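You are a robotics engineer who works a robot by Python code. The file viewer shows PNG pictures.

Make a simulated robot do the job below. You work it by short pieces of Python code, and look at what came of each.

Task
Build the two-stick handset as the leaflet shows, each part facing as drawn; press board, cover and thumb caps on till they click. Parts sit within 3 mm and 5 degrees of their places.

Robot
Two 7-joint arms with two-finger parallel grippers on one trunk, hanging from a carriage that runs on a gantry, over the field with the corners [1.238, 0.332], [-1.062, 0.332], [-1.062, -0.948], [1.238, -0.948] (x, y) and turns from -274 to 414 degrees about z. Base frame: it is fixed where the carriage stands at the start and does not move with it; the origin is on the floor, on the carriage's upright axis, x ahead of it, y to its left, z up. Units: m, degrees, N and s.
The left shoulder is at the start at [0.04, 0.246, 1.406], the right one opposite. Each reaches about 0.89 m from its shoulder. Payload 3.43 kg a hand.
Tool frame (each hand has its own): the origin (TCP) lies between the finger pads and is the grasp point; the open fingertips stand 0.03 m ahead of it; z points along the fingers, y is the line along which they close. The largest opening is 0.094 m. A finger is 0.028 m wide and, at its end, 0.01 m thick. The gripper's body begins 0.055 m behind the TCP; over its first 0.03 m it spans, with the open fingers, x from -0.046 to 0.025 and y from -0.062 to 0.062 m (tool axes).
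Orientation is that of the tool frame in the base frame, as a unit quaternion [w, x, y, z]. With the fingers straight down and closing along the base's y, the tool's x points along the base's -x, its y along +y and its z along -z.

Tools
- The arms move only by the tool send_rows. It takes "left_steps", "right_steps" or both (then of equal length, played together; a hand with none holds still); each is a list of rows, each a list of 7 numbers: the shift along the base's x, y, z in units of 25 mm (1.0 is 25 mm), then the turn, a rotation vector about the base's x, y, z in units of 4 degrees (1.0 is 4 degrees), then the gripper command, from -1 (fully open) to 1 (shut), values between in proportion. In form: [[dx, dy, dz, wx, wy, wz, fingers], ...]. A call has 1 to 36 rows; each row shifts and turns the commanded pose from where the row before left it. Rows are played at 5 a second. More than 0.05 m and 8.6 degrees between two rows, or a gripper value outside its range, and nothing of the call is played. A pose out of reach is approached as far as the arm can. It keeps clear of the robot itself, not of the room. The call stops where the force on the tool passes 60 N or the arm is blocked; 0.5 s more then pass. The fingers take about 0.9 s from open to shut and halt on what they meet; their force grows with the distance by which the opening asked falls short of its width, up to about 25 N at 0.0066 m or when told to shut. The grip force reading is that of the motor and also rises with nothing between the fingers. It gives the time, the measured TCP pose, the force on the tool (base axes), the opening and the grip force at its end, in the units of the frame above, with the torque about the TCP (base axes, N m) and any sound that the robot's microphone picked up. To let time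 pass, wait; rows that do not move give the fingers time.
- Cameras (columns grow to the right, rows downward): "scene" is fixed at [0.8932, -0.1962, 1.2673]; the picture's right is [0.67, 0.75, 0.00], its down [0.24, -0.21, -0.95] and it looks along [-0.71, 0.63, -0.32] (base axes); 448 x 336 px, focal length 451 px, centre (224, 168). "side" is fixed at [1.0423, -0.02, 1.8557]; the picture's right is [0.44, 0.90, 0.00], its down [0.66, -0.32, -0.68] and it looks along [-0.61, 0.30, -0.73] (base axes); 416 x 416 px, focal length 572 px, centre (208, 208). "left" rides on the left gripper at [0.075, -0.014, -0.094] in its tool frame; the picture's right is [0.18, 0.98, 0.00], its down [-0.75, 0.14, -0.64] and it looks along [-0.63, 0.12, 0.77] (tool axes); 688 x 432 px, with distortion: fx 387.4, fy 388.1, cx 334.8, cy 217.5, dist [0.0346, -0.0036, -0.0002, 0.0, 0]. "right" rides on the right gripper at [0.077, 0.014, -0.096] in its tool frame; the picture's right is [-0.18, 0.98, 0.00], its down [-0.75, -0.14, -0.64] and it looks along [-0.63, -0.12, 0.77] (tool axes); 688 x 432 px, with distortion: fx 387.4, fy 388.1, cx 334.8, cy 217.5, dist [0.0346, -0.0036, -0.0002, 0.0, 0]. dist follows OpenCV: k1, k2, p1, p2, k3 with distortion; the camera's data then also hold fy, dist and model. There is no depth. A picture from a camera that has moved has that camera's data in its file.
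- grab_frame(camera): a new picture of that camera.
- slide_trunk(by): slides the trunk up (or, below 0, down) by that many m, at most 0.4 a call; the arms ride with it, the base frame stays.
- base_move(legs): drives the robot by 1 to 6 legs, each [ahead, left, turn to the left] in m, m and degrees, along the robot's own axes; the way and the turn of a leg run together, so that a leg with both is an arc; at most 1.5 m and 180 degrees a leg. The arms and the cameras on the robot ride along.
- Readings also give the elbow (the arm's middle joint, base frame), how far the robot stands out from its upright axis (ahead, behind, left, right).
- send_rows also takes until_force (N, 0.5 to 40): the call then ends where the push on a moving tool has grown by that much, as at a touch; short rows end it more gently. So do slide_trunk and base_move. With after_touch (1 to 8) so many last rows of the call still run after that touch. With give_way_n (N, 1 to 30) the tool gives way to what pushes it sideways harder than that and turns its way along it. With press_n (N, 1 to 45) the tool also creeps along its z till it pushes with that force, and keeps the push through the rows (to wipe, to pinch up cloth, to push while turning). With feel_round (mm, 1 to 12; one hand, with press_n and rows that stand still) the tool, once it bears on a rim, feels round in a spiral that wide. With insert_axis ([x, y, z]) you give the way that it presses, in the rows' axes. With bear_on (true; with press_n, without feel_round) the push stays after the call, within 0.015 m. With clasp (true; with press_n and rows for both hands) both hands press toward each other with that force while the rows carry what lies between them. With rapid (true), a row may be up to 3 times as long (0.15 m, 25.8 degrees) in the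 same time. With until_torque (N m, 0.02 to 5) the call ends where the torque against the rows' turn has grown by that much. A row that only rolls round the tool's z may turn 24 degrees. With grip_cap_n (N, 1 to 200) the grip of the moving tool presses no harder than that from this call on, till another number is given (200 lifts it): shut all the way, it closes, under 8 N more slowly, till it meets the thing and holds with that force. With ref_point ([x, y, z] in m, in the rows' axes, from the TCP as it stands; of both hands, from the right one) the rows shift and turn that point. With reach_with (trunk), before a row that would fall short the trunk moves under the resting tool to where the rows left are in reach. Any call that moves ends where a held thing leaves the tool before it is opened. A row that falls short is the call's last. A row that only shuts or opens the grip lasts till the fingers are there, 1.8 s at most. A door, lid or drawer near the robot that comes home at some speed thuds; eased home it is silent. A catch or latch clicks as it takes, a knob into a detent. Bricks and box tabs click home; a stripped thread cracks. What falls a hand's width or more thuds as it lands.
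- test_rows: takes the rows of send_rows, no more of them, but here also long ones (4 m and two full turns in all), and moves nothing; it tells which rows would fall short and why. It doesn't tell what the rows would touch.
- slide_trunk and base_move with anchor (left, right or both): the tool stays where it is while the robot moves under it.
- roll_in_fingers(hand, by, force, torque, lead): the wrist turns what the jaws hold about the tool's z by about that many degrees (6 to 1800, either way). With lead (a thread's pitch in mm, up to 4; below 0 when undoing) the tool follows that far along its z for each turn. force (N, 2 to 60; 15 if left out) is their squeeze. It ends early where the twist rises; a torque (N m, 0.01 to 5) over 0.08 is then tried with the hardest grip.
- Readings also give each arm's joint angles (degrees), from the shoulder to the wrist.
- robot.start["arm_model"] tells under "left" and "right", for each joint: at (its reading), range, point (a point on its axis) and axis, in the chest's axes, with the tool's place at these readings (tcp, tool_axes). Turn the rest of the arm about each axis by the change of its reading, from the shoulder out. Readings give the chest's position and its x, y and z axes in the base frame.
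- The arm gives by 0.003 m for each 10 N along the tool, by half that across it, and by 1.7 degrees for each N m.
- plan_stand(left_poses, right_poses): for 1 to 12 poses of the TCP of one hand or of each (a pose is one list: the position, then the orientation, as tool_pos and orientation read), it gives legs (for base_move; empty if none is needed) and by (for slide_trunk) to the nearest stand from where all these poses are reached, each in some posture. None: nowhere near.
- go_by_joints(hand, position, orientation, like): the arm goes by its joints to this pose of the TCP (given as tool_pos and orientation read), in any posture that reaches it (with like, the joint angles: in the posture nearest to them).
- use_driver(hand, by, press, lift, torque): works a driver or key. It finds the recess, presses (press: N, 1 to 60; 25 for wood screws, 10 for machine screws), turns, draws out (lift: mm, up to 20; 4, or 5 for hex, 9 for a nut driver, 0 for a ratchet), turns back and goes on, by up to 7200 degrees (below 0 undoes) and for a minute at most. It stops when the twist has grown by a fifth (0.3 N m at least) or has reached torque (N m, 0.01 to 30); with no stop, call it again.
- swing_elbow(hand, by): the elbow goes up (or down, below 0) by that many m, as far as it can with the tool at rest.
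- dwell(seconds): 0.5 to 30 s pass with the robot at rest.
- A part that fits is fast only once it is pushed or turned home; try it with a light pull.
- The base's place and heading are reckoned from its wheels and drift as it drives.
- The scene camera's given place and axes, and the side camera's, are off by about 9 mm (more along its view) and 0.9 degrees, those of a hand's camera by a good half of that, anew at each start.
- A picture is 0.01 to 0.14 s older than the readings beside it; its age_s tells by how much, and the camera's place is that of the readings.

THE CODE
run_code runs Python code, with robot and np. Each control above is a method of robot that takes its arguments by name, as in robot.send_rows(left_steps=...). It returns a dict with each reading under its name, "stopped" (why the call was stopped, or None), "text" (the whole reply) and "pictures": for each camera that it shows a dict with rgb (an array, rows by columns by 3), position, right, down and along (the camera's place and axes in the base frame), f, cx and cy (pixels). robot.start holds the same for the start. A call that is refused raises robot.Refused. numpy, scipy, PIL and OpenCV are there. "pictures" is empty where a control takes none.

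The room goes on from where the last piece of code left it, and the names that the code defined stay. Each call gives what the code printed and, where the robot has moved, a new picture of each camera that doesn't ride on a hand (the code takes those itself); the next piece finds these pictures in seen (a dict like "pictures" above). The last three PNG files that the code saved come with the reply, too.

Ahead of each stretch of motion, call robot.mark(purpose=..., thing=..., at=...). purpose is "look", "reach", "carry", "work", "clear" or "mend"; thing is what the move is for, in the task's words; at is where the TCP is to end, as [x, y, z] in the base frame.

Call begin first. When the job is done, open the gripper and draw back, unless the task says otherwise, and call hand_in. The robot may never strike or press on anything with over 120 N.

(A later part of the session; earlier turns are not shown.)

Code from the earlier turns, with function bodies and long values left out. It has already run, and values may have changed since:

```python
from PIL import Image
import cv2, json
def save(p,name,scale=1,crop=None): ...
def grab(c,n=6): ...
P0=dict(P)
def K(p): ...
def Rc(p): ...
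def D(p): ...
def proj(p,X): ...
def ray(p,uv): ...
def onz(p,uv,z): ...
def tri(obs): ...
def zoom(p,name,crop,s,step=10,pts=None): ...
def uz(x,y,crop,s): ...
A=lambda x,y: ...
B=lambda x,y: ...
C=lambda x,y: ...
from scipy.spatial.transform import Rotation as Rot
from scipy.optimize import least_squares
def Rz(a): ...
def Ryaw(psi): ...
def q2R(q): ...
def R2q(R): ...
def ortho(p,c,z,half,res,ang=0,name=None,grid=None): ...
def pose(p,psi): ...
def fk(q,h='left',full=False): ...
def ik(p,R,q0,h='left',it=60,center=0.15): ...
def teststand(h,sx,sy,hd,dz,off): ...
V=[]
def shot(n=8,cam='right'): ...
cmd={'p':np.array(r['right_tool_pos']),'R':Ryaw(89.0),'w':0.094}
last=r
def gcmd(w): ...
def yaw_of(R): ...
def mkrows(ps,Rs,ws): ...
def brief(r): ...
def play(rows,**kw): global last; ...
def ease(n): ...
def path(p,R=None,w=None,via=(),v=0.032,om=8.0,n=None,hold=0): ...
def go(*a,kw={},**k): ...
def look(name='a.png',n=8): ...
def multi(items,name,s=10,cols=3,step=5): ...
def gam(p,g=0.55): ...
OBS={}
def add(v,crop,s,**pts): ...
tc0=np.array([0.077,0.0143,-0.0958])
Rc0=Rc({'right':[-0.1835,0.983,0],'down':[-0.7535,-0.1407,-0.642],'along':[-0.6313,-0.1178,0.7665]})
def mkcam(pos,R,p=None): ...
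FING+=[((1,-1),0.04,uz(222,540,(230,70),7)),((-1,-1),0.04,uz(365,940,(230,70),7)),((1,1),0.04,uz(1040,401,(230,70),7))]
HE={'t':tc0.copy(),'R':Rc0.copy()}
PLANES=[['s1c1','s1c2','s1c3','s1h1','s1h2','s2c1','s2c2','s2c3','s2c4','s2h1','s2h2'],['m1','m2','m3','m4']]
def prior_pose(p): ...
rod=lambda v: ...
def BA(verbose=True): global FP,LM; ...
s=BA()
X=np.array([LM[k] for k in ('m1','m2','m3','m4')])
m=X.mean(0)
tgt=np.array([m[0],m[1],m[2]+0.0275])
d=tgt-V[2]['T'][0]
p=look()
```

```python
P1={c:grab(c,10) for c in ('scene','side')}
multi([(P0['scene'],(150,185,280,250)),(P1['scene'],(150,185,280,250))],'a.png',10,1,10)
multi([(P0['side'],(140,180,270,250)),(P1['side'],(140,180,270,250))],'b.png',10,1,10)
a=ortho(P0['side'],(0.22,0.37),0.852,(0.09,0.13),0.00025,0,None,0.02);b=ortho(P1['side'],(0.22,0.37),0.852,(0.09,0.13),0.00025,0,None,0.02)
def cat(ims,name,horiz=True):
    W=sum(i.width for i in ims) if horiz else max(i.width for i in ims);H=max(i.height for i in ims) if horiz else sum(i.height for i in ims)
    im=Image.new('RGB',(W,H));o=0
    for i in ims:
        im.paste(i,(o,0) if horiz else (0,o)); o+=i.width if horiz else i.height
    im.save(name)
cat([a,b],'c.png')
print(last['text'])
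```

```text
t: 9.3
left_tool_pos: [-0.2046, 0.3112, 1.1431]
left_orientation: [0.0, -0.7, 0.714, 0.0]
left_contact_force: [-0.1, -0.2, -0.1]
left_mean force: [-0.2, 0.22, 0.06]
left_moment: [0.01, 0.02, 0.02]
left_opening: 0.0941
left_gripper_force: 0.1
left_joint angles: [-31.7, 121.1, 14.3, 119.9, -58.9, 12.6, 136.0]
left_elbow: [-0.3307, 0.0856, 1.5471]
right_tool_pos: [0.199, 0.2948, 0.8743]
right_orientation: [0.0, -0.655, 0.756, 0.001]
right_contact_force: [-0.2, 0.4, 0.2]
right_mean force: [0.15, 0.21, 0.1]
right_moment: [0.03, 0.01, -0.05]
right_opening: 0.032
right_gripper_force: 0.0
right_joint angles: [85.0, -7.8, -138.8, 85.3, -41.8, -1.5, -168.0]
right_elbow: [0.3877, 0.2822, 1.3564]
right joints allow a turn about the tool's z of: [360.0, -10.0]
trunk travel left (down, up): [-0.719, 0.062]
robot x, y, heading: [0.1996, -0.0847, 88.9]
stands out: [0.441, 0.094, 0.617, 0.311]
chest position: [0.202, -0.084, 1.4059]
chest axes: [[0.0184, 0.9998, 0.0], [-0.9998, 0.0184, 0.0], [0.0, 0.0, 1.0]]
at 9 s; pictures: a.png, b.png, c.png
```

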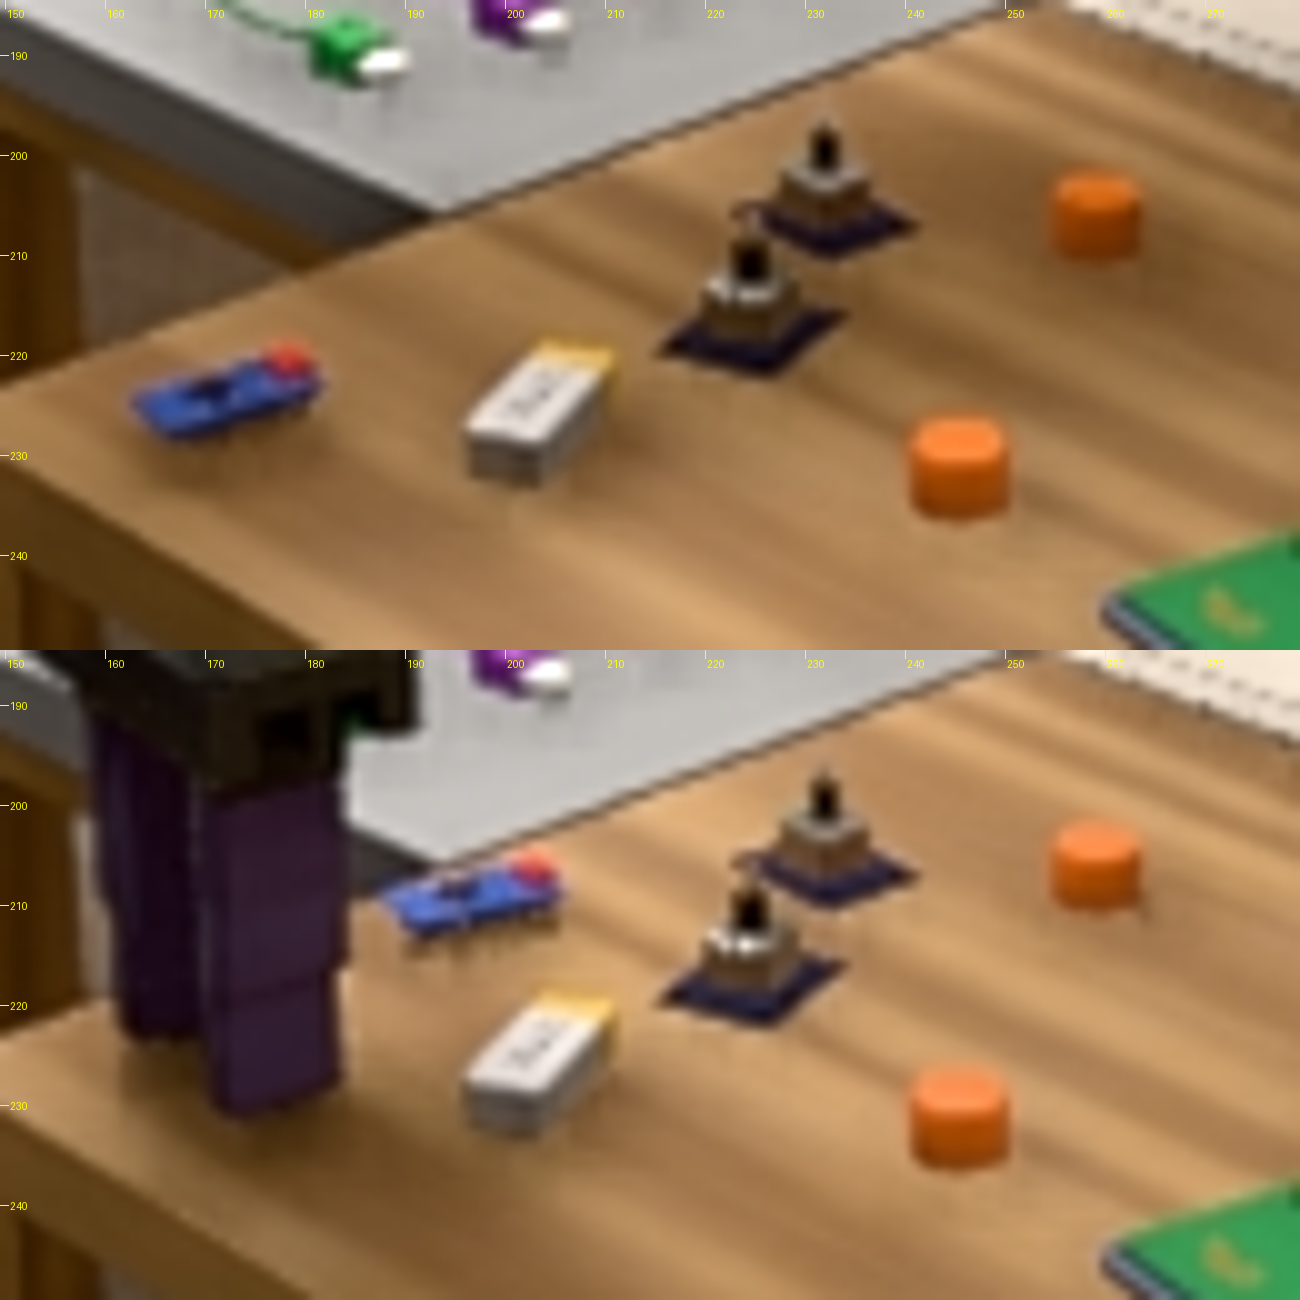

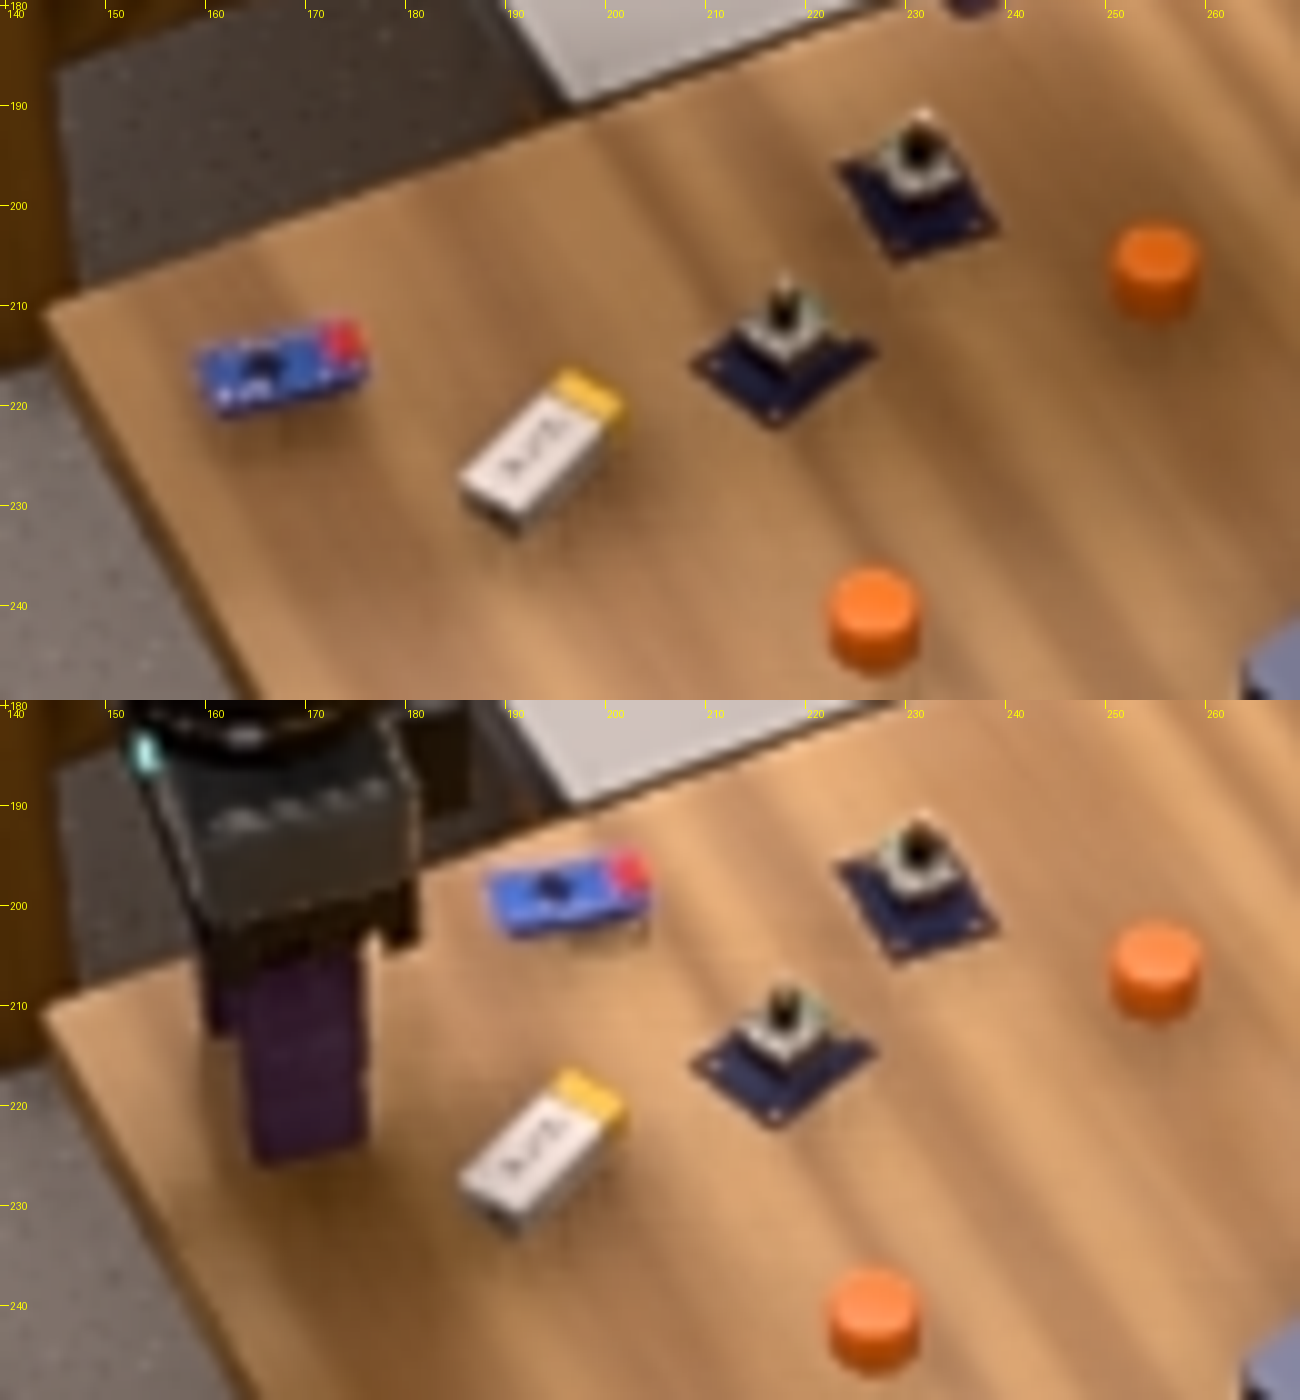

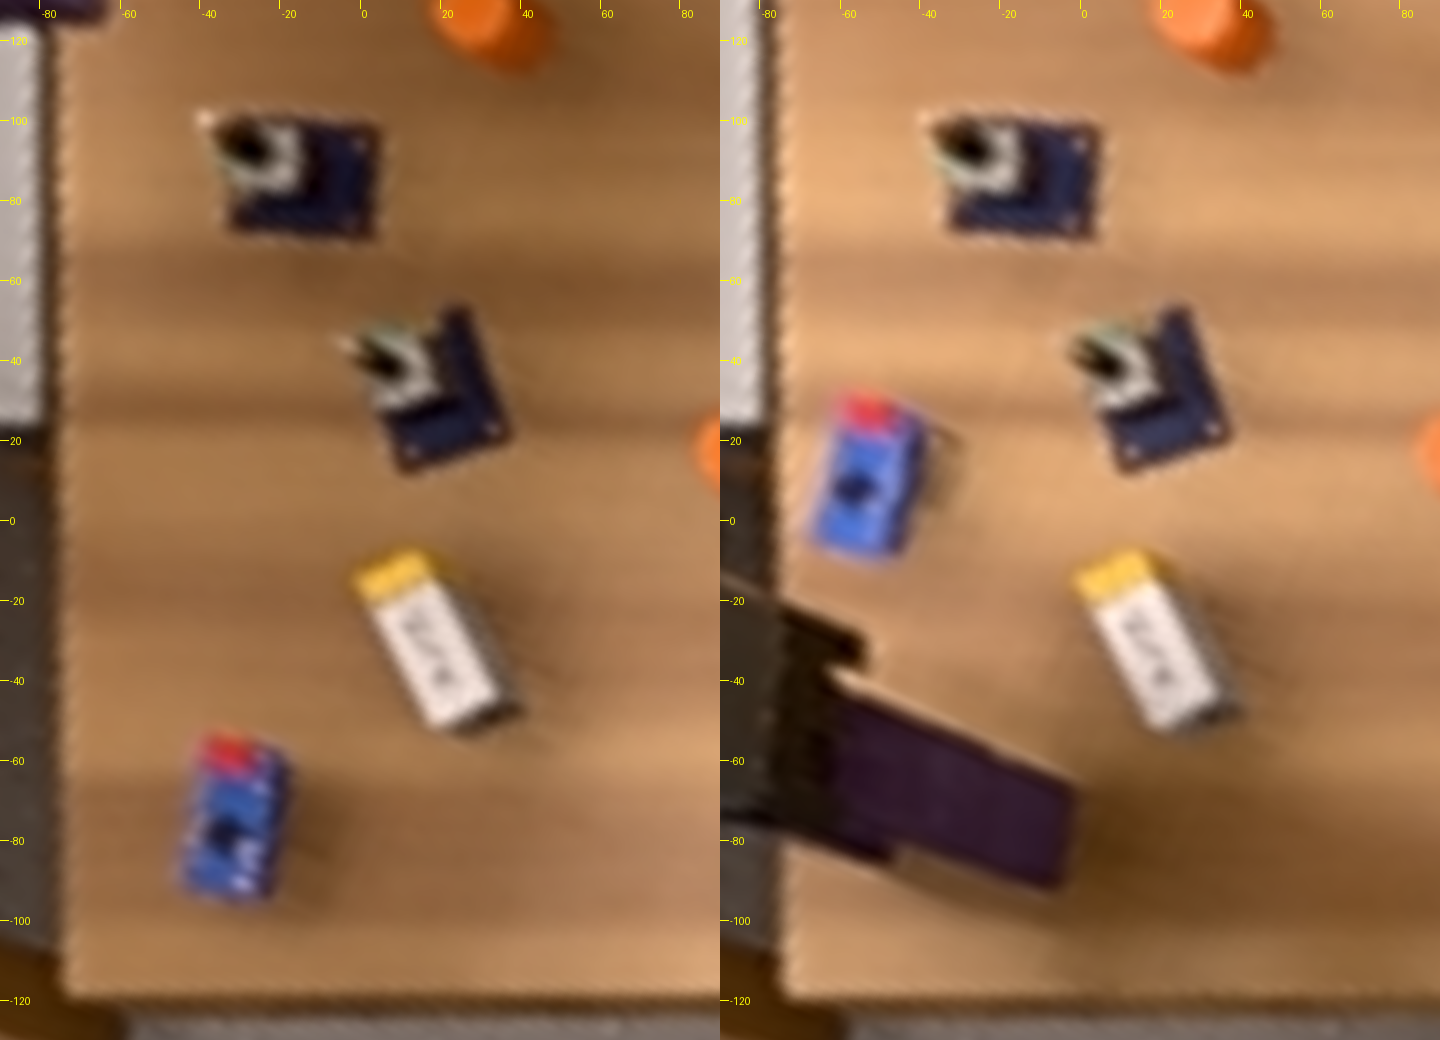

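```python
FING+=[((1,-1),0.032,uz(205,404,(250,100),9)),((1,1),0.032,uz(1048,259,(250,100),9))]
robot.mark(purpose='mend',thing='board',at=[0.178,0.381,0.905])
rows=path((0.178,0.381,0.905),78.0,0.038,via=[cmd['p']+[0,0.005,0.04]],hold=2)
print(robot.test_rows(right_steps=rows)['text'])
play(rows);p=look()
zoom(gam(p,.7),'b.png',(250,65,410,190),9,5)
```

```text
every row is in reach
t 11.1 stop None pos [0.179, 0.3811, 0.9052] cmd [0.178 0.381 0.905] yaw 78.07 tilt [ 0.14 -0.18] F [0.2, -0.4, 0.8] M [0.01, 0.0, -0.01] open 0.038 grip 0.0 q [86.6, -11.3, -137.9, 69.2, -43.9, 12.0, -172.2] chest 1.4059 {'right_mean force': [0.19, 0.33, -0.27], "right joints allow a turn about the tool's z of": [360.0, 0.0]}
view 4 cam in tool [ 0.0759  0.0149 -0.0958]
at 11 s; pictures: scene, side, a.png, b.png
```

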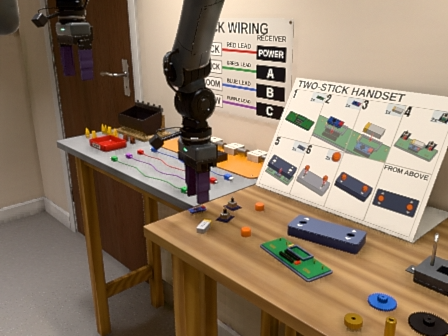

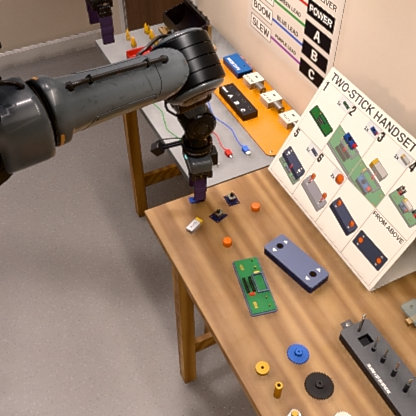

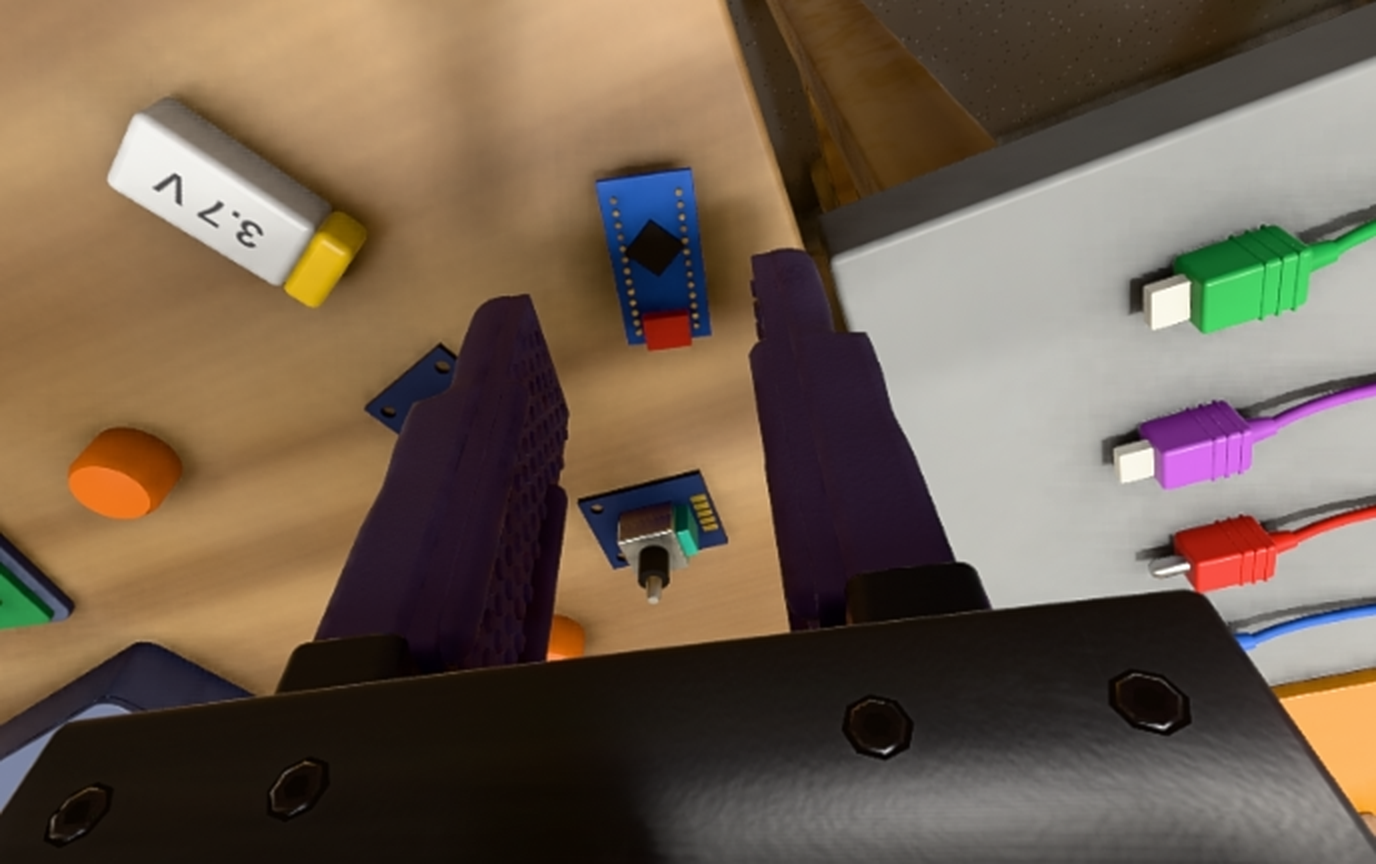

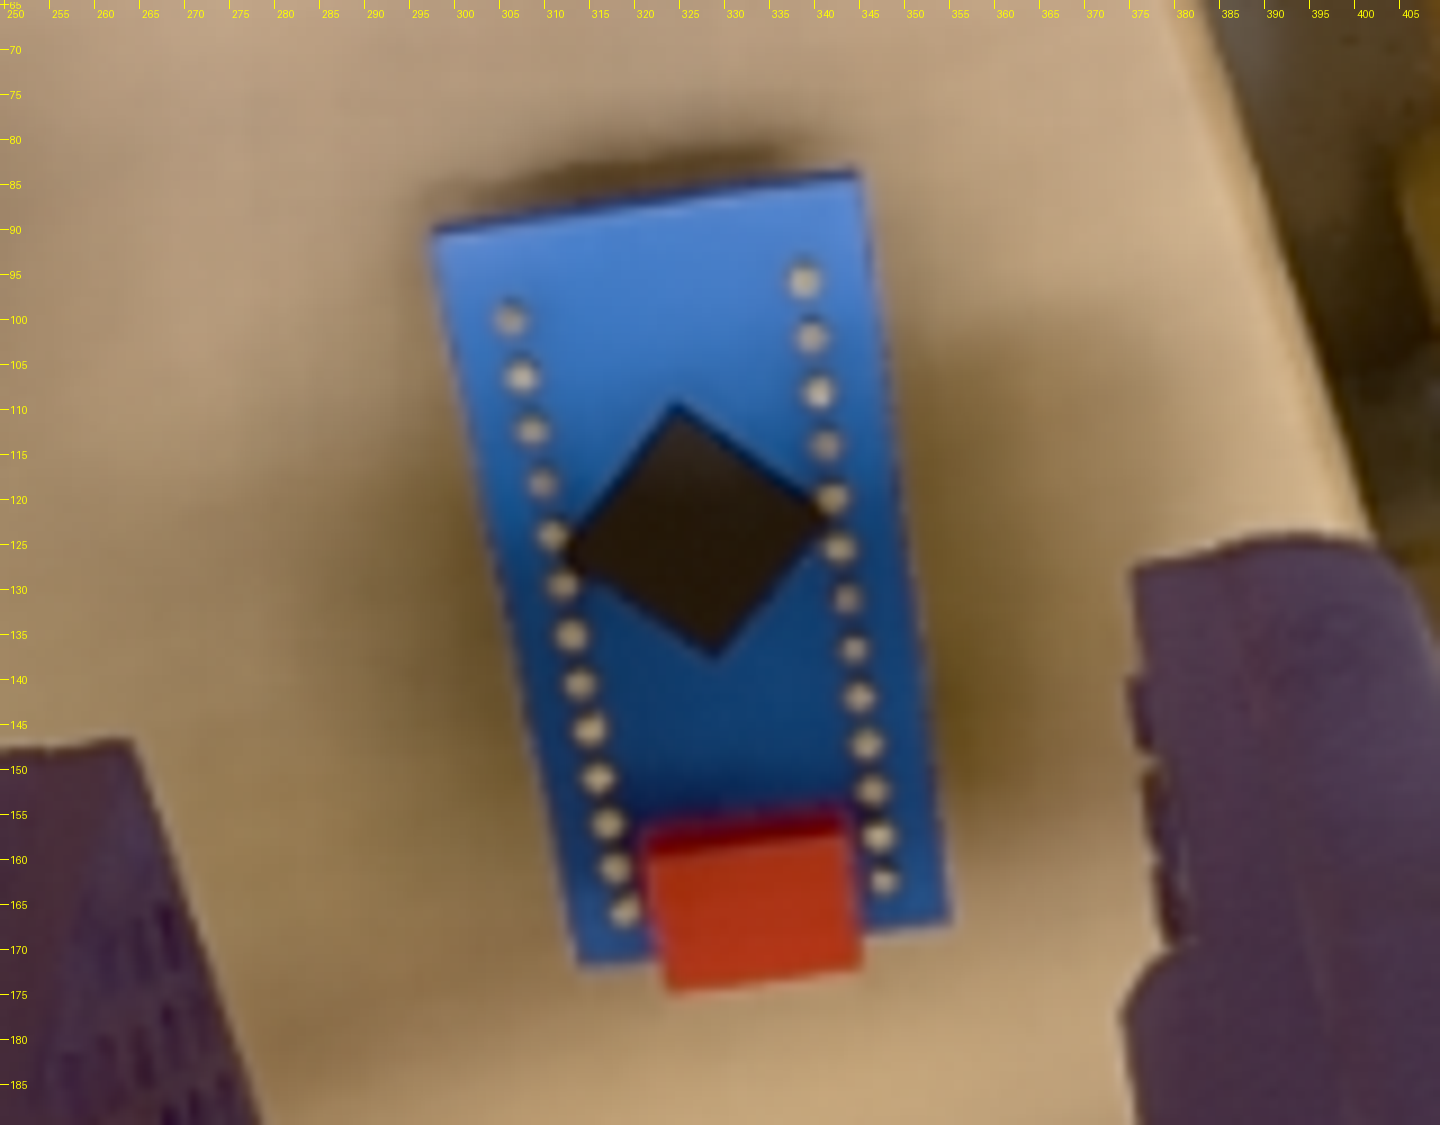

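```python
multi([(gam(V[4],.7),(285,228,370,308)),(gam(V[4],.7),(135,130,235,220))],'a.png',8,2)
zoom(gam(V[4],.9),'b.png',(45,40,195,160),9,10)
```

```text
at 11 s; pictures: a.png, b.png
```

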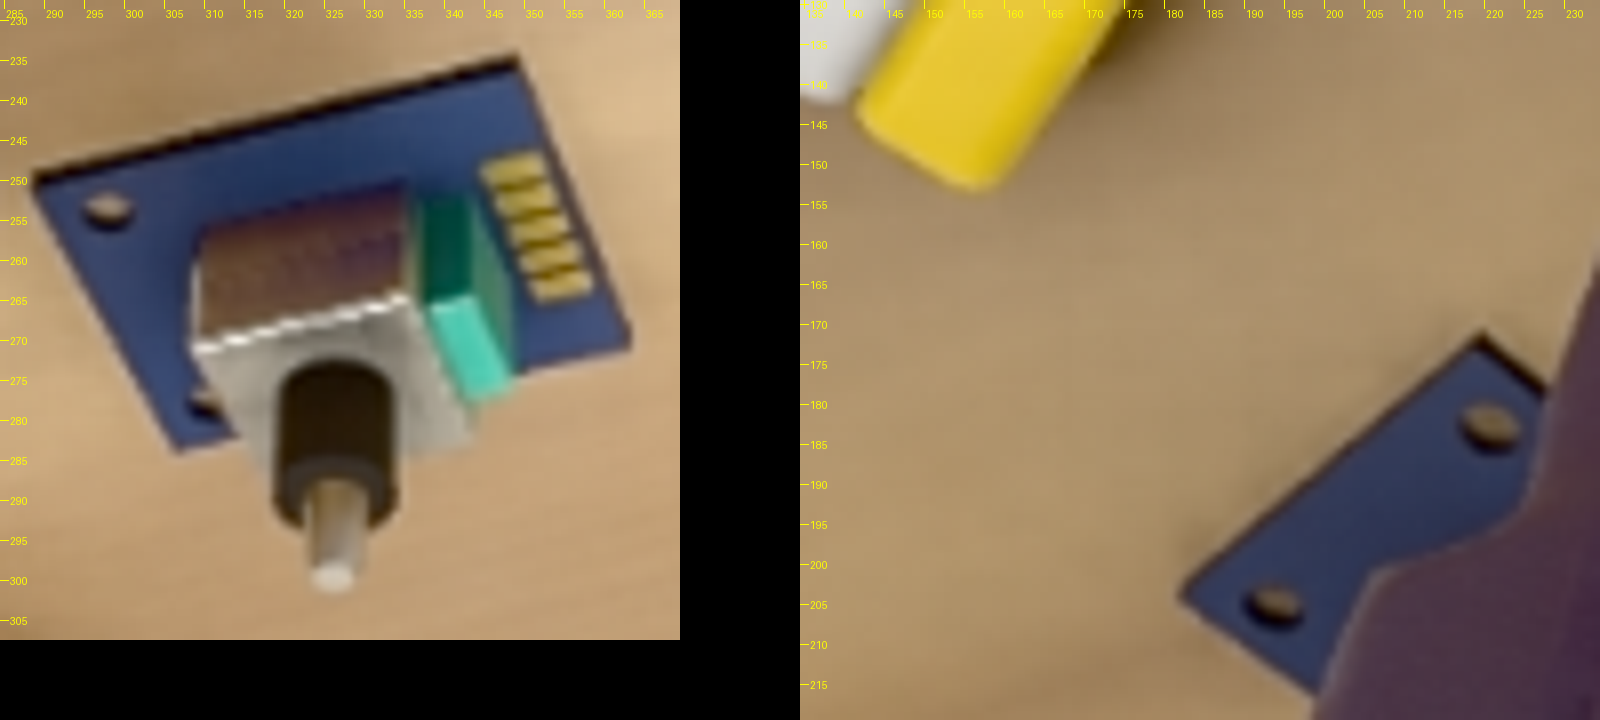

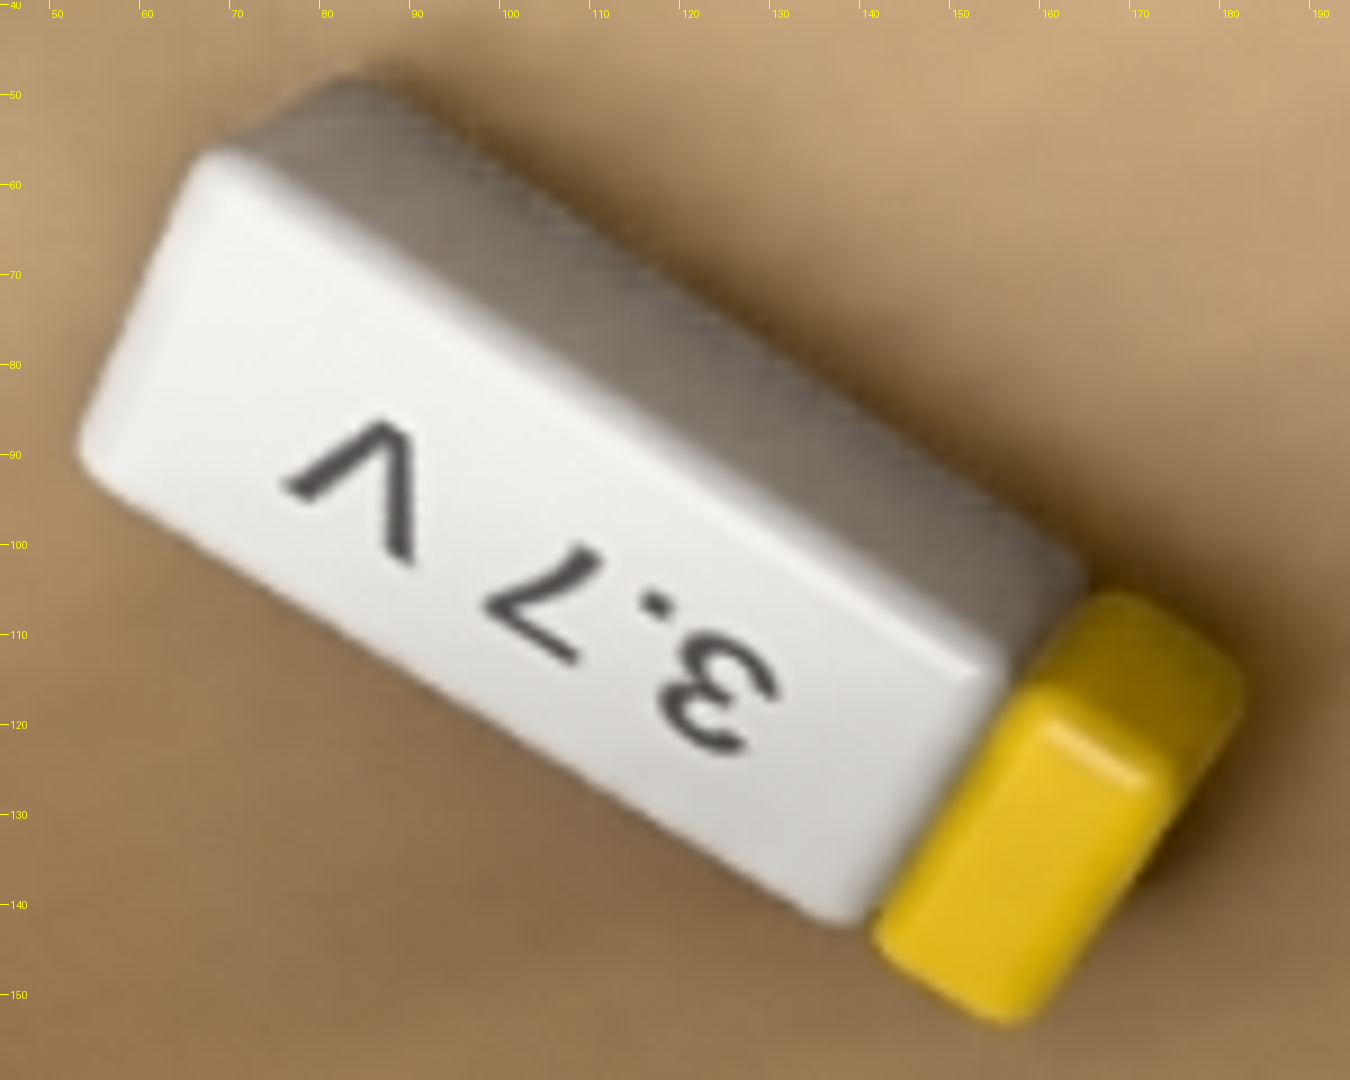

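```python
add(4,(285,228),8,s2c1=(28,189),s2c2=(519,67),s2c3=(635,348),s2c4=(176,455),s2h1=(108,213),s2b1=(190,347),s2b2=(412,297),s2tip=(333,577),s2pad=(537,228))
add(4,(35,130),8,s1c1=(1175,599),s1c2=(1474,349),s1h1=(1273,608),s1h2=(1489,429))
add(4,(45,40),9,bdot=(656,604),bV=(385,427),b7=(488,604))
add(1,(230,20),6,bdot=(243,765),bV=(179,705),b7=(193,768))
FING+=[((1,-1),0.038,uz(134,737,(250,65),9)),((1,1),0.038,uz(1129,567,(250,65),9))]
for k in ('by1','by2','by3','bw'): OBS.pop(k)
s=BA()
print({k:LM[k] for k in ('s1c1','m1','bdot','s2tip')})
z=LM['m1'][2]
uv=[uz(x,y,(250,65),9) for x,y in ((427,239),(861,181),(954,923),(578,968))]
X=onz(V[4]['c'],uv,z);m=X.mean(0);print((X-V[4]['T'][0])@V[4]['T'][1])
d=(X[2]+X[3]-X[0]-X[1])/2;a=np.degrees(np.arctan2(d[1],d[0]));print(a,yaw_of(V[4]['T'][1]),np.linalg.norm(d),np.linalg.norm(X[0]-X[1]))
tgt=np.array([m[0],m[1],m[2]+0.0272]);d=tgt-V[4]['T'][0];print(d)
rows=path(cmd['p']+d,float(a),0.032,hold=2)
print(robot.test_rows(right_steps=rows)['text'])
```

```text
rms 0.5137723954600296 HE [-0.5357  2.37    2.8906 -0.3435  0.4745 -0.2111 -0.0908  0.7942 -0.0153] sd [0.4294 0.4075 0.5658 0.1413 0.1587 0.1084 0.106  0.1127 0.2995]
0 [-0.0358 -0.0693 -0.1966  0.0027  0.0248 -0.0089] T-cmd [ 0.3456  0.9367 -0.2474] [-0.0383 -0.0133 -0.043 ]
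1 [-0.2124 -0.3257  0.3458  0.0068 -0.0281 -0.0547] T-cmd [0.5644 0.6953 0.6263] [ 0.0985 -0.0311 -0.0454]
2 [-0.1418  0.1908  0.2228  0.0062  0.0038  0.0424] T-cmd [1.051  1.2144 0.987 ] [ 0.0819 -0.0094  0.2252]
3 [ 0. -0. -0. -0.  0.  0.] T-cmd [1.4917 1.1626 0.3088] [ 0.0687 -0.0027 -0.0848]
4 [ 0.4073  0.1978 -0.3742 -0.0229  0.0047  0.0237] T-cmd [ 1.1393  1.0108 -0.1362] [-0.1351 -0.1006  0.1162]
{'s1c1': array([0.2631, 0.3919, 0.842 ]), 'm1': array([0.2053, 0.2751, 0.8489]), 'bdot': array([0.2493, 0.3378, 0.852 ]), 's2tip': array([0.2115, 0.4575, 0.8695])}
[[ 0.0215 -0.0078  0.056 ]
 [ 0.0206  0.0112  0.056 ]
 [-0.0169  0.0097  0.0559]
 [-0.0161 -0.0093  0.0559]]
75.81219842070955 78.1160492875801 0.037561511546061854 0.01898563300824137
[-0.0013 -0.0022 -0.0288]
every row is in reach
at 11 s; pictures: scene, side
```

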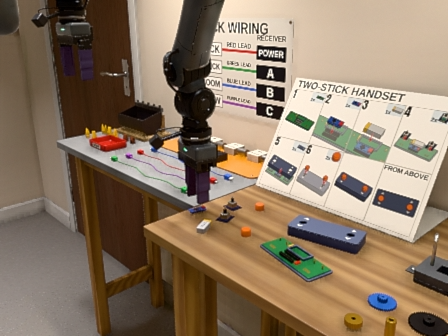

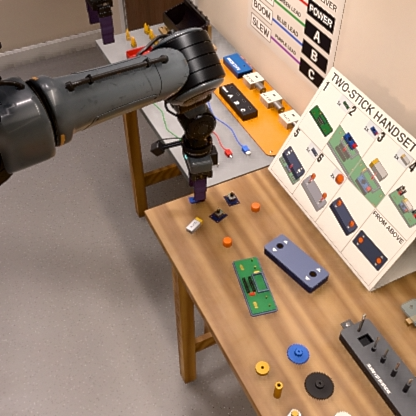

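```python
robot.mark(purpose='reach',thing='board',at=tgt.tolist())
play(path(cmd['p']+d,float(a),0.032,hold=1));p=look()
zoom(gam(p,.7),'b.png',(250,100,410,225),9,5)
```

```text
t 12.2 stop None pos [0.1795, 0.3799, 0.8759] cmd [0.1767 0.3788 0.8762] yaw 76.03 tilt [ 0.21 -0.27] F [-0.8, 0.0, -0.3] M [-0.04, 0.0, -0.03] open 0.0322 grip 0.0 q [82.2, -12.7, -139.5, 64.1, -42.9, 11.9, -171.8] chest 1.406 {"right joints allow a turn about the tool's z of": [360.0, 0.0]}
view 5 cam in tool [ 0.0771  0.0164 -0.0945]
at 12 s; pictures: scene, side, a.png, b.png
```

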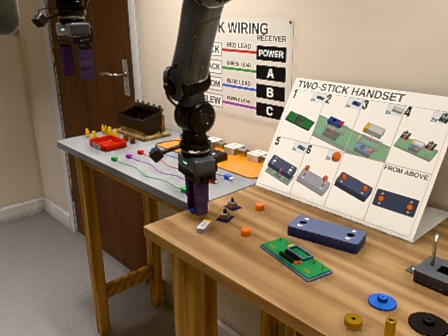

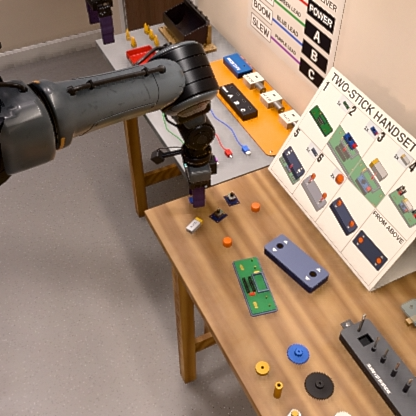

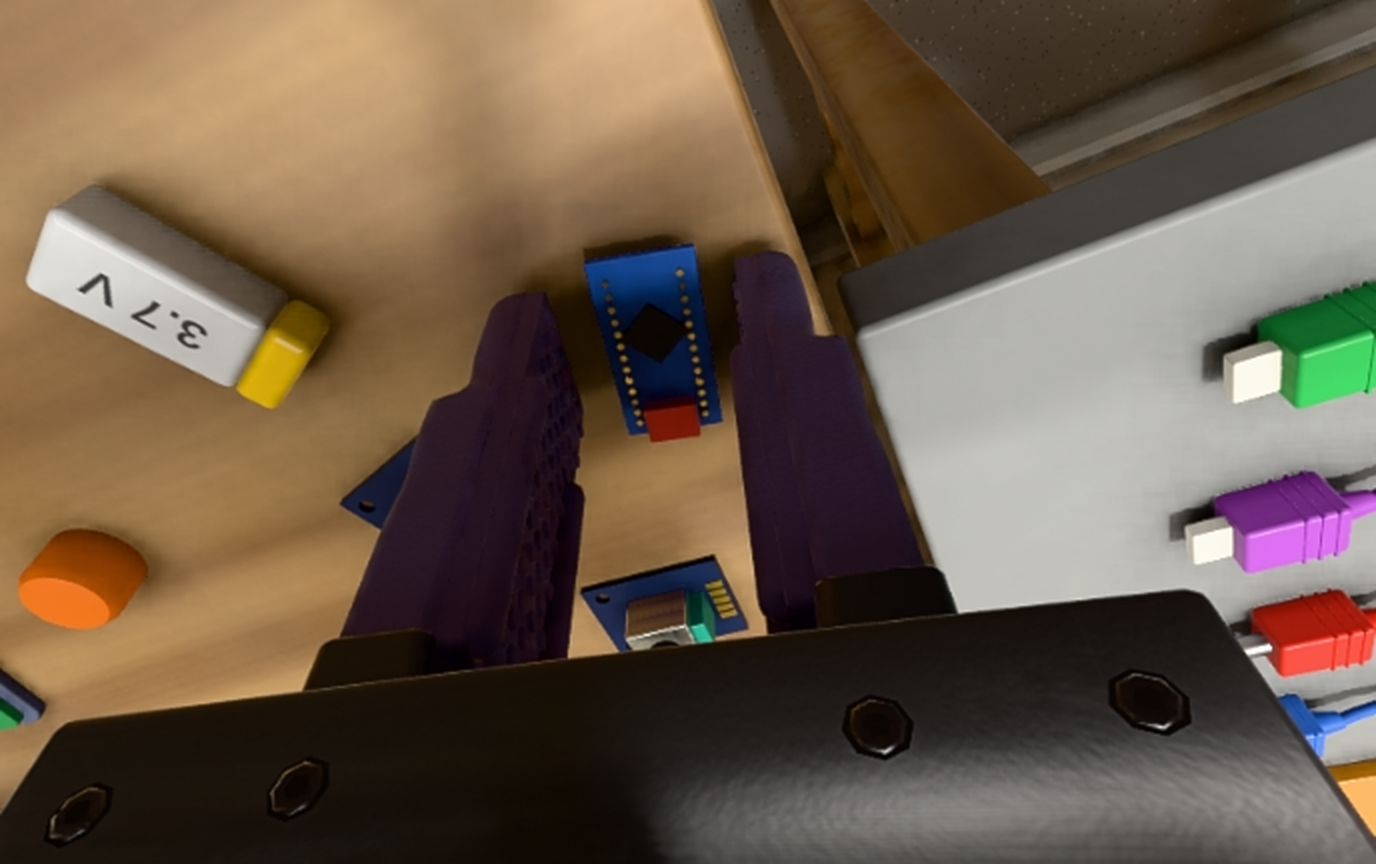

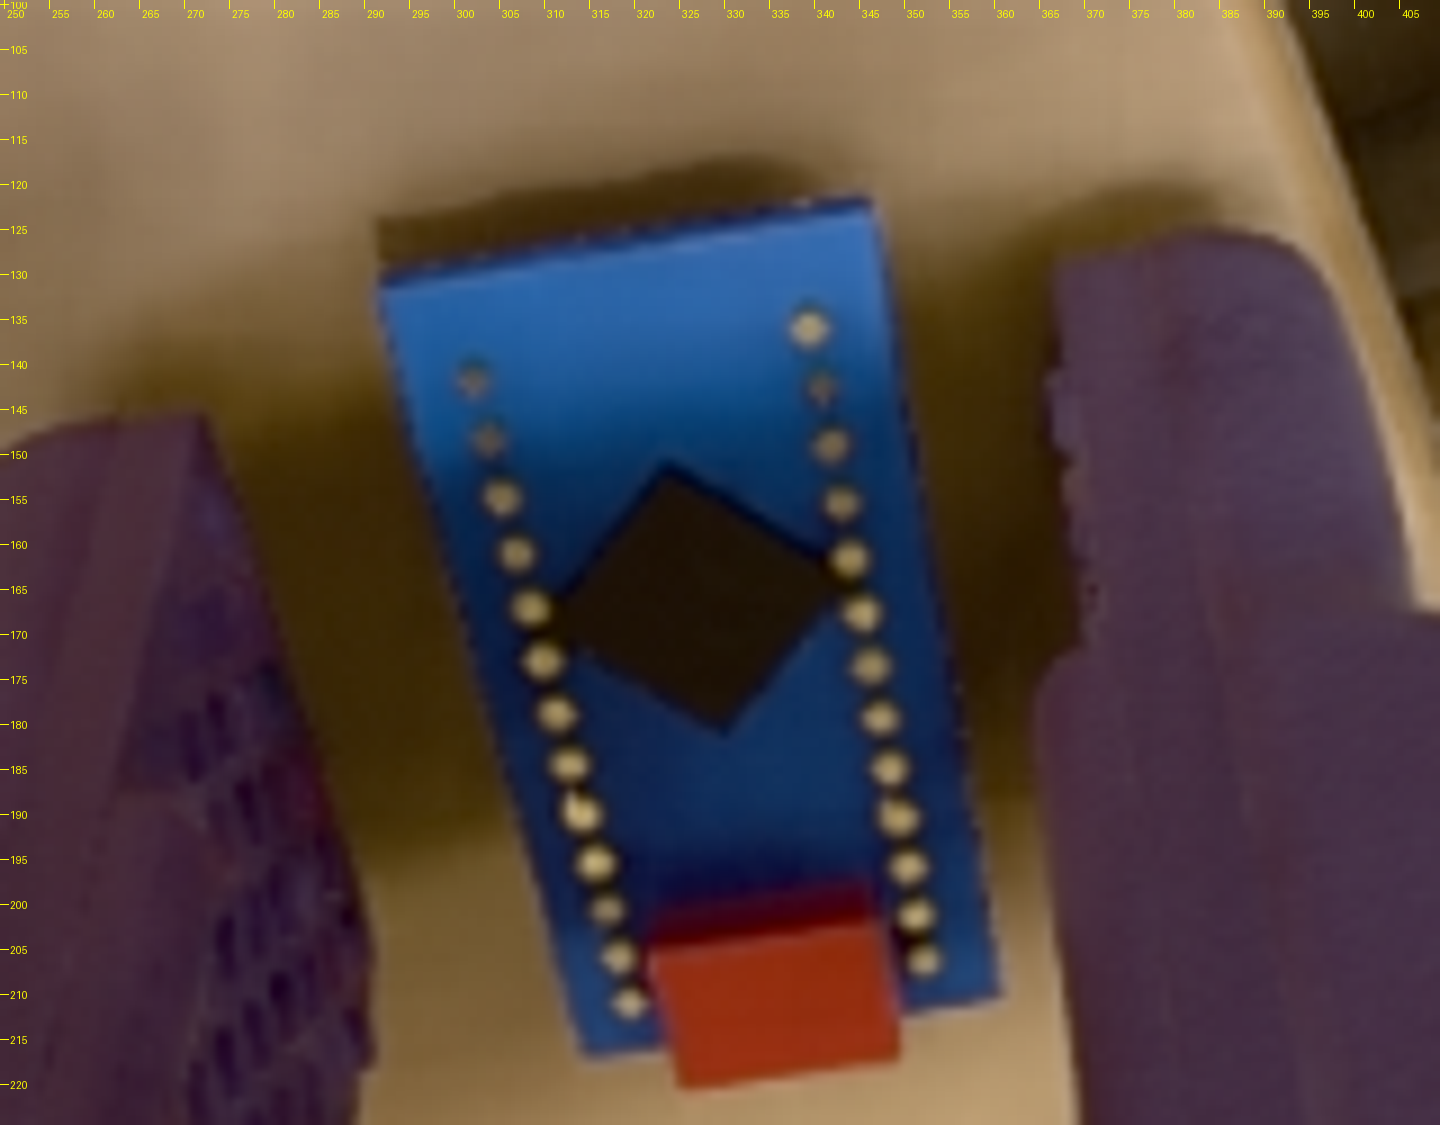

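```python
def toolcam(p=None): return mkcam(HE['t'],HE['R'],p)
DOT=np.array([[ (6-i)*.00254,s*.00635,0] for s in (-1,1) for i in range(13)])
def mcu_dots(p,x0,verbose=True):
    c=toolcam(); x=np.array(x0,float)
    ch=p['rgbf'][...,0]
    for it in range(3):
        uv=proj(c,DOT@rod(np.radians(x[3:])).T+x[:3]*1e-3); out=[]
        for u,v in uv:
            for k in range(4):
                g=np.mgrid[-3:3.01:.25,-3:3.01:.25]
                pa=cv2.remap(ch,(u+g[1]).astype('float32'),(v+g[0]).astype('float32'),cv2.INTER_CUBIC)
                msk=(g[0]/2.6)**2+(g[1]/3)**2<1
                lo,hi=np.percentile(pa[msk],15),np.percentile(pa[msk],85)
                w=np.clip((pa-lo)/(hi-lo)-.3,0,.5)*msk
                u+=(w*g[1]).sum()/w.sum();v+=(w*g[0]).sum()/w.sum()
            out.append((u,v))
        out=np.array(out)
        s=least_squares(lambda y:(proj(c,DOT@rod(np.radians(y[3:])).T+y[:3]*1e-3)-out).ravel(),x,loss='soft_l1',f_scale=.2);x=s.x
    if verbose: print('mcu in tool',x,'rms',s.fun.std())
    return x,out
x5,o5=mcu_dots(V[5],[0,0.2,27,0,0,0])
x4,o4=mcu_dots(V[4],[2.3,0.9,55.8,0,0,2.3])
x2,o2=mcu_dots(V[2],[3.9,1.6,67.5,0,0,0])
if 25.5<x5[2]<27.6:
    robot.mark(purpose='reach',thing='board',at=tgt.tolist())
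    play([[0,0,0,0,0,0,1]]); p=look(); x6,o6=mcu_dots(p,x5*[1,0,1,0,0,0])
    zoom(gam(p,.7),'b.png',(250,100,410,225),9,5,o6)
```

```text
mcu in tool [ 1.1187  1.2339 23.8736  0.3772  1.4717  0.6819] rms 0.09657002352415404
mcu in tool [ 3.4152  1.2418 52.3807  0.0507  2.1547  2.5564] rms 0.3516548568314704
mcu in tool [ 5.6018  2.0759 62.9172  0.4423  2.6467  0.2963] rms 0.7149206969667142
at 12 s; pictures: none, as the robot has not moved
```

```python
multi([(gam(V[5],.7),(285,270,380,330)),(gam(V[5],.7),(160,215,255,275)),(gam(V[5],.9),(30,125,125,185))],'a.png',8,2)
def blob(p,u,v,rx,ry,chan=0,sign=1):
    ch=np.ascontiguousarray(p['rgbf'][...,chan] if chan is not None else p['rgbf']@np.array([.3,.59,.11],'float32'))*sign
    g=np.mgrid[-1:1.01:.08,-1:1.01:.08]; msk=g[0]**2+g[1]**2<1
    for k in range(6):
        pa=cv2.remap(ch,(u+g[1]*rx).astype('float32'),(v+g[0]*ry).astype('float32'),cv2.INTER_CUBIC)
        lo,hi=np.percentile(pa[msk],15),np.percentile(pa[msk],88)
        w=np.clip((pa-lo)/(hi-lo)-.3,0,.5)*msk
        u+=(w*g[1]).sum()/w.sum()*rx;v+=(w*g[0]).sum()/w.sum()*ry
    return np.array([u,v])
def dots_from_corners(p,uvc):
    H=cv2.getPerspectiveTransform(np.float32([[18.8,-9.5],[18.8,9.5],[-18.8,9.5],[-18.8,-9.5]]),np.float32(uvc))
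    G=np.float32(DOT[:,:2]*1e3)
    for it in range(3):
        uv=cv2.perspectiveTransform(G[None],H)[0]; sp=np.linalg.norm(uv[6]-uv[7])
        out=np.array([blob(p,u,v,sp*.48,sp*.5) for u,v in uv])
        H,_=cv2.findHomography(G,out.astype('float32'),cv2.LMEDS)
    e=np.linalg.norm(cv2.perspectiveTransform(G[None],H)[0]-out,axis=1)
    return out,e<0.3
MC={1:[OBS[k][1] for k in ('m1','m2','m3','m4')],2:[OBS[k][2] for k in ('m1','m2','m3','m4')],4:uv,
    5:[uz(x,y,(250,100),9) for x,y in ((374,291),(876,211),(1003,995),(584,1060))]}
MD={v:dots_from_corners(V[v],c) for v,c in MC.items()}
print({v:d[1].sum() for v,d in MD.items()})
multi([(gam(V[v],.7),(int(np.mean(MC[v],0)[0])-40,int(np.mean(MC[v],0)[1])-52,int(np.mean(MC[v],0)[0])+40,int(np.mean(MC[v],0)[1])+52),MD[v][0][MD[v][1]]) for v in MC],'b.png',5,4,10)
```

```text
Traceback (most recent call last):
  File "code24", line 23, in <module>
    MD={v:dots_from_corners(V[v],c) for v,c in MC.items()}
          ~~~~~~~~~~~~~~~~~^^^^^^^^
  File "code24", line 16, in dots_from_corners
    uv=cv2.perspectiveTransform(G[None],H)[0]; sp=np.linalg.norm(uv[6]-uv[7])
       ~~~~~~~~~~~~~~~~~~~~~~~~^^^^^^^^^^^
cv2.error: OpenCV(4.12.0) /io/opencv/modules/core/src/matmul.dispatch.cpp:550: error: (-215:Assertion failed) scn + 1 == m.cols in function 'perspectiveTransform'
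at 12 s; pictures: a.png
```

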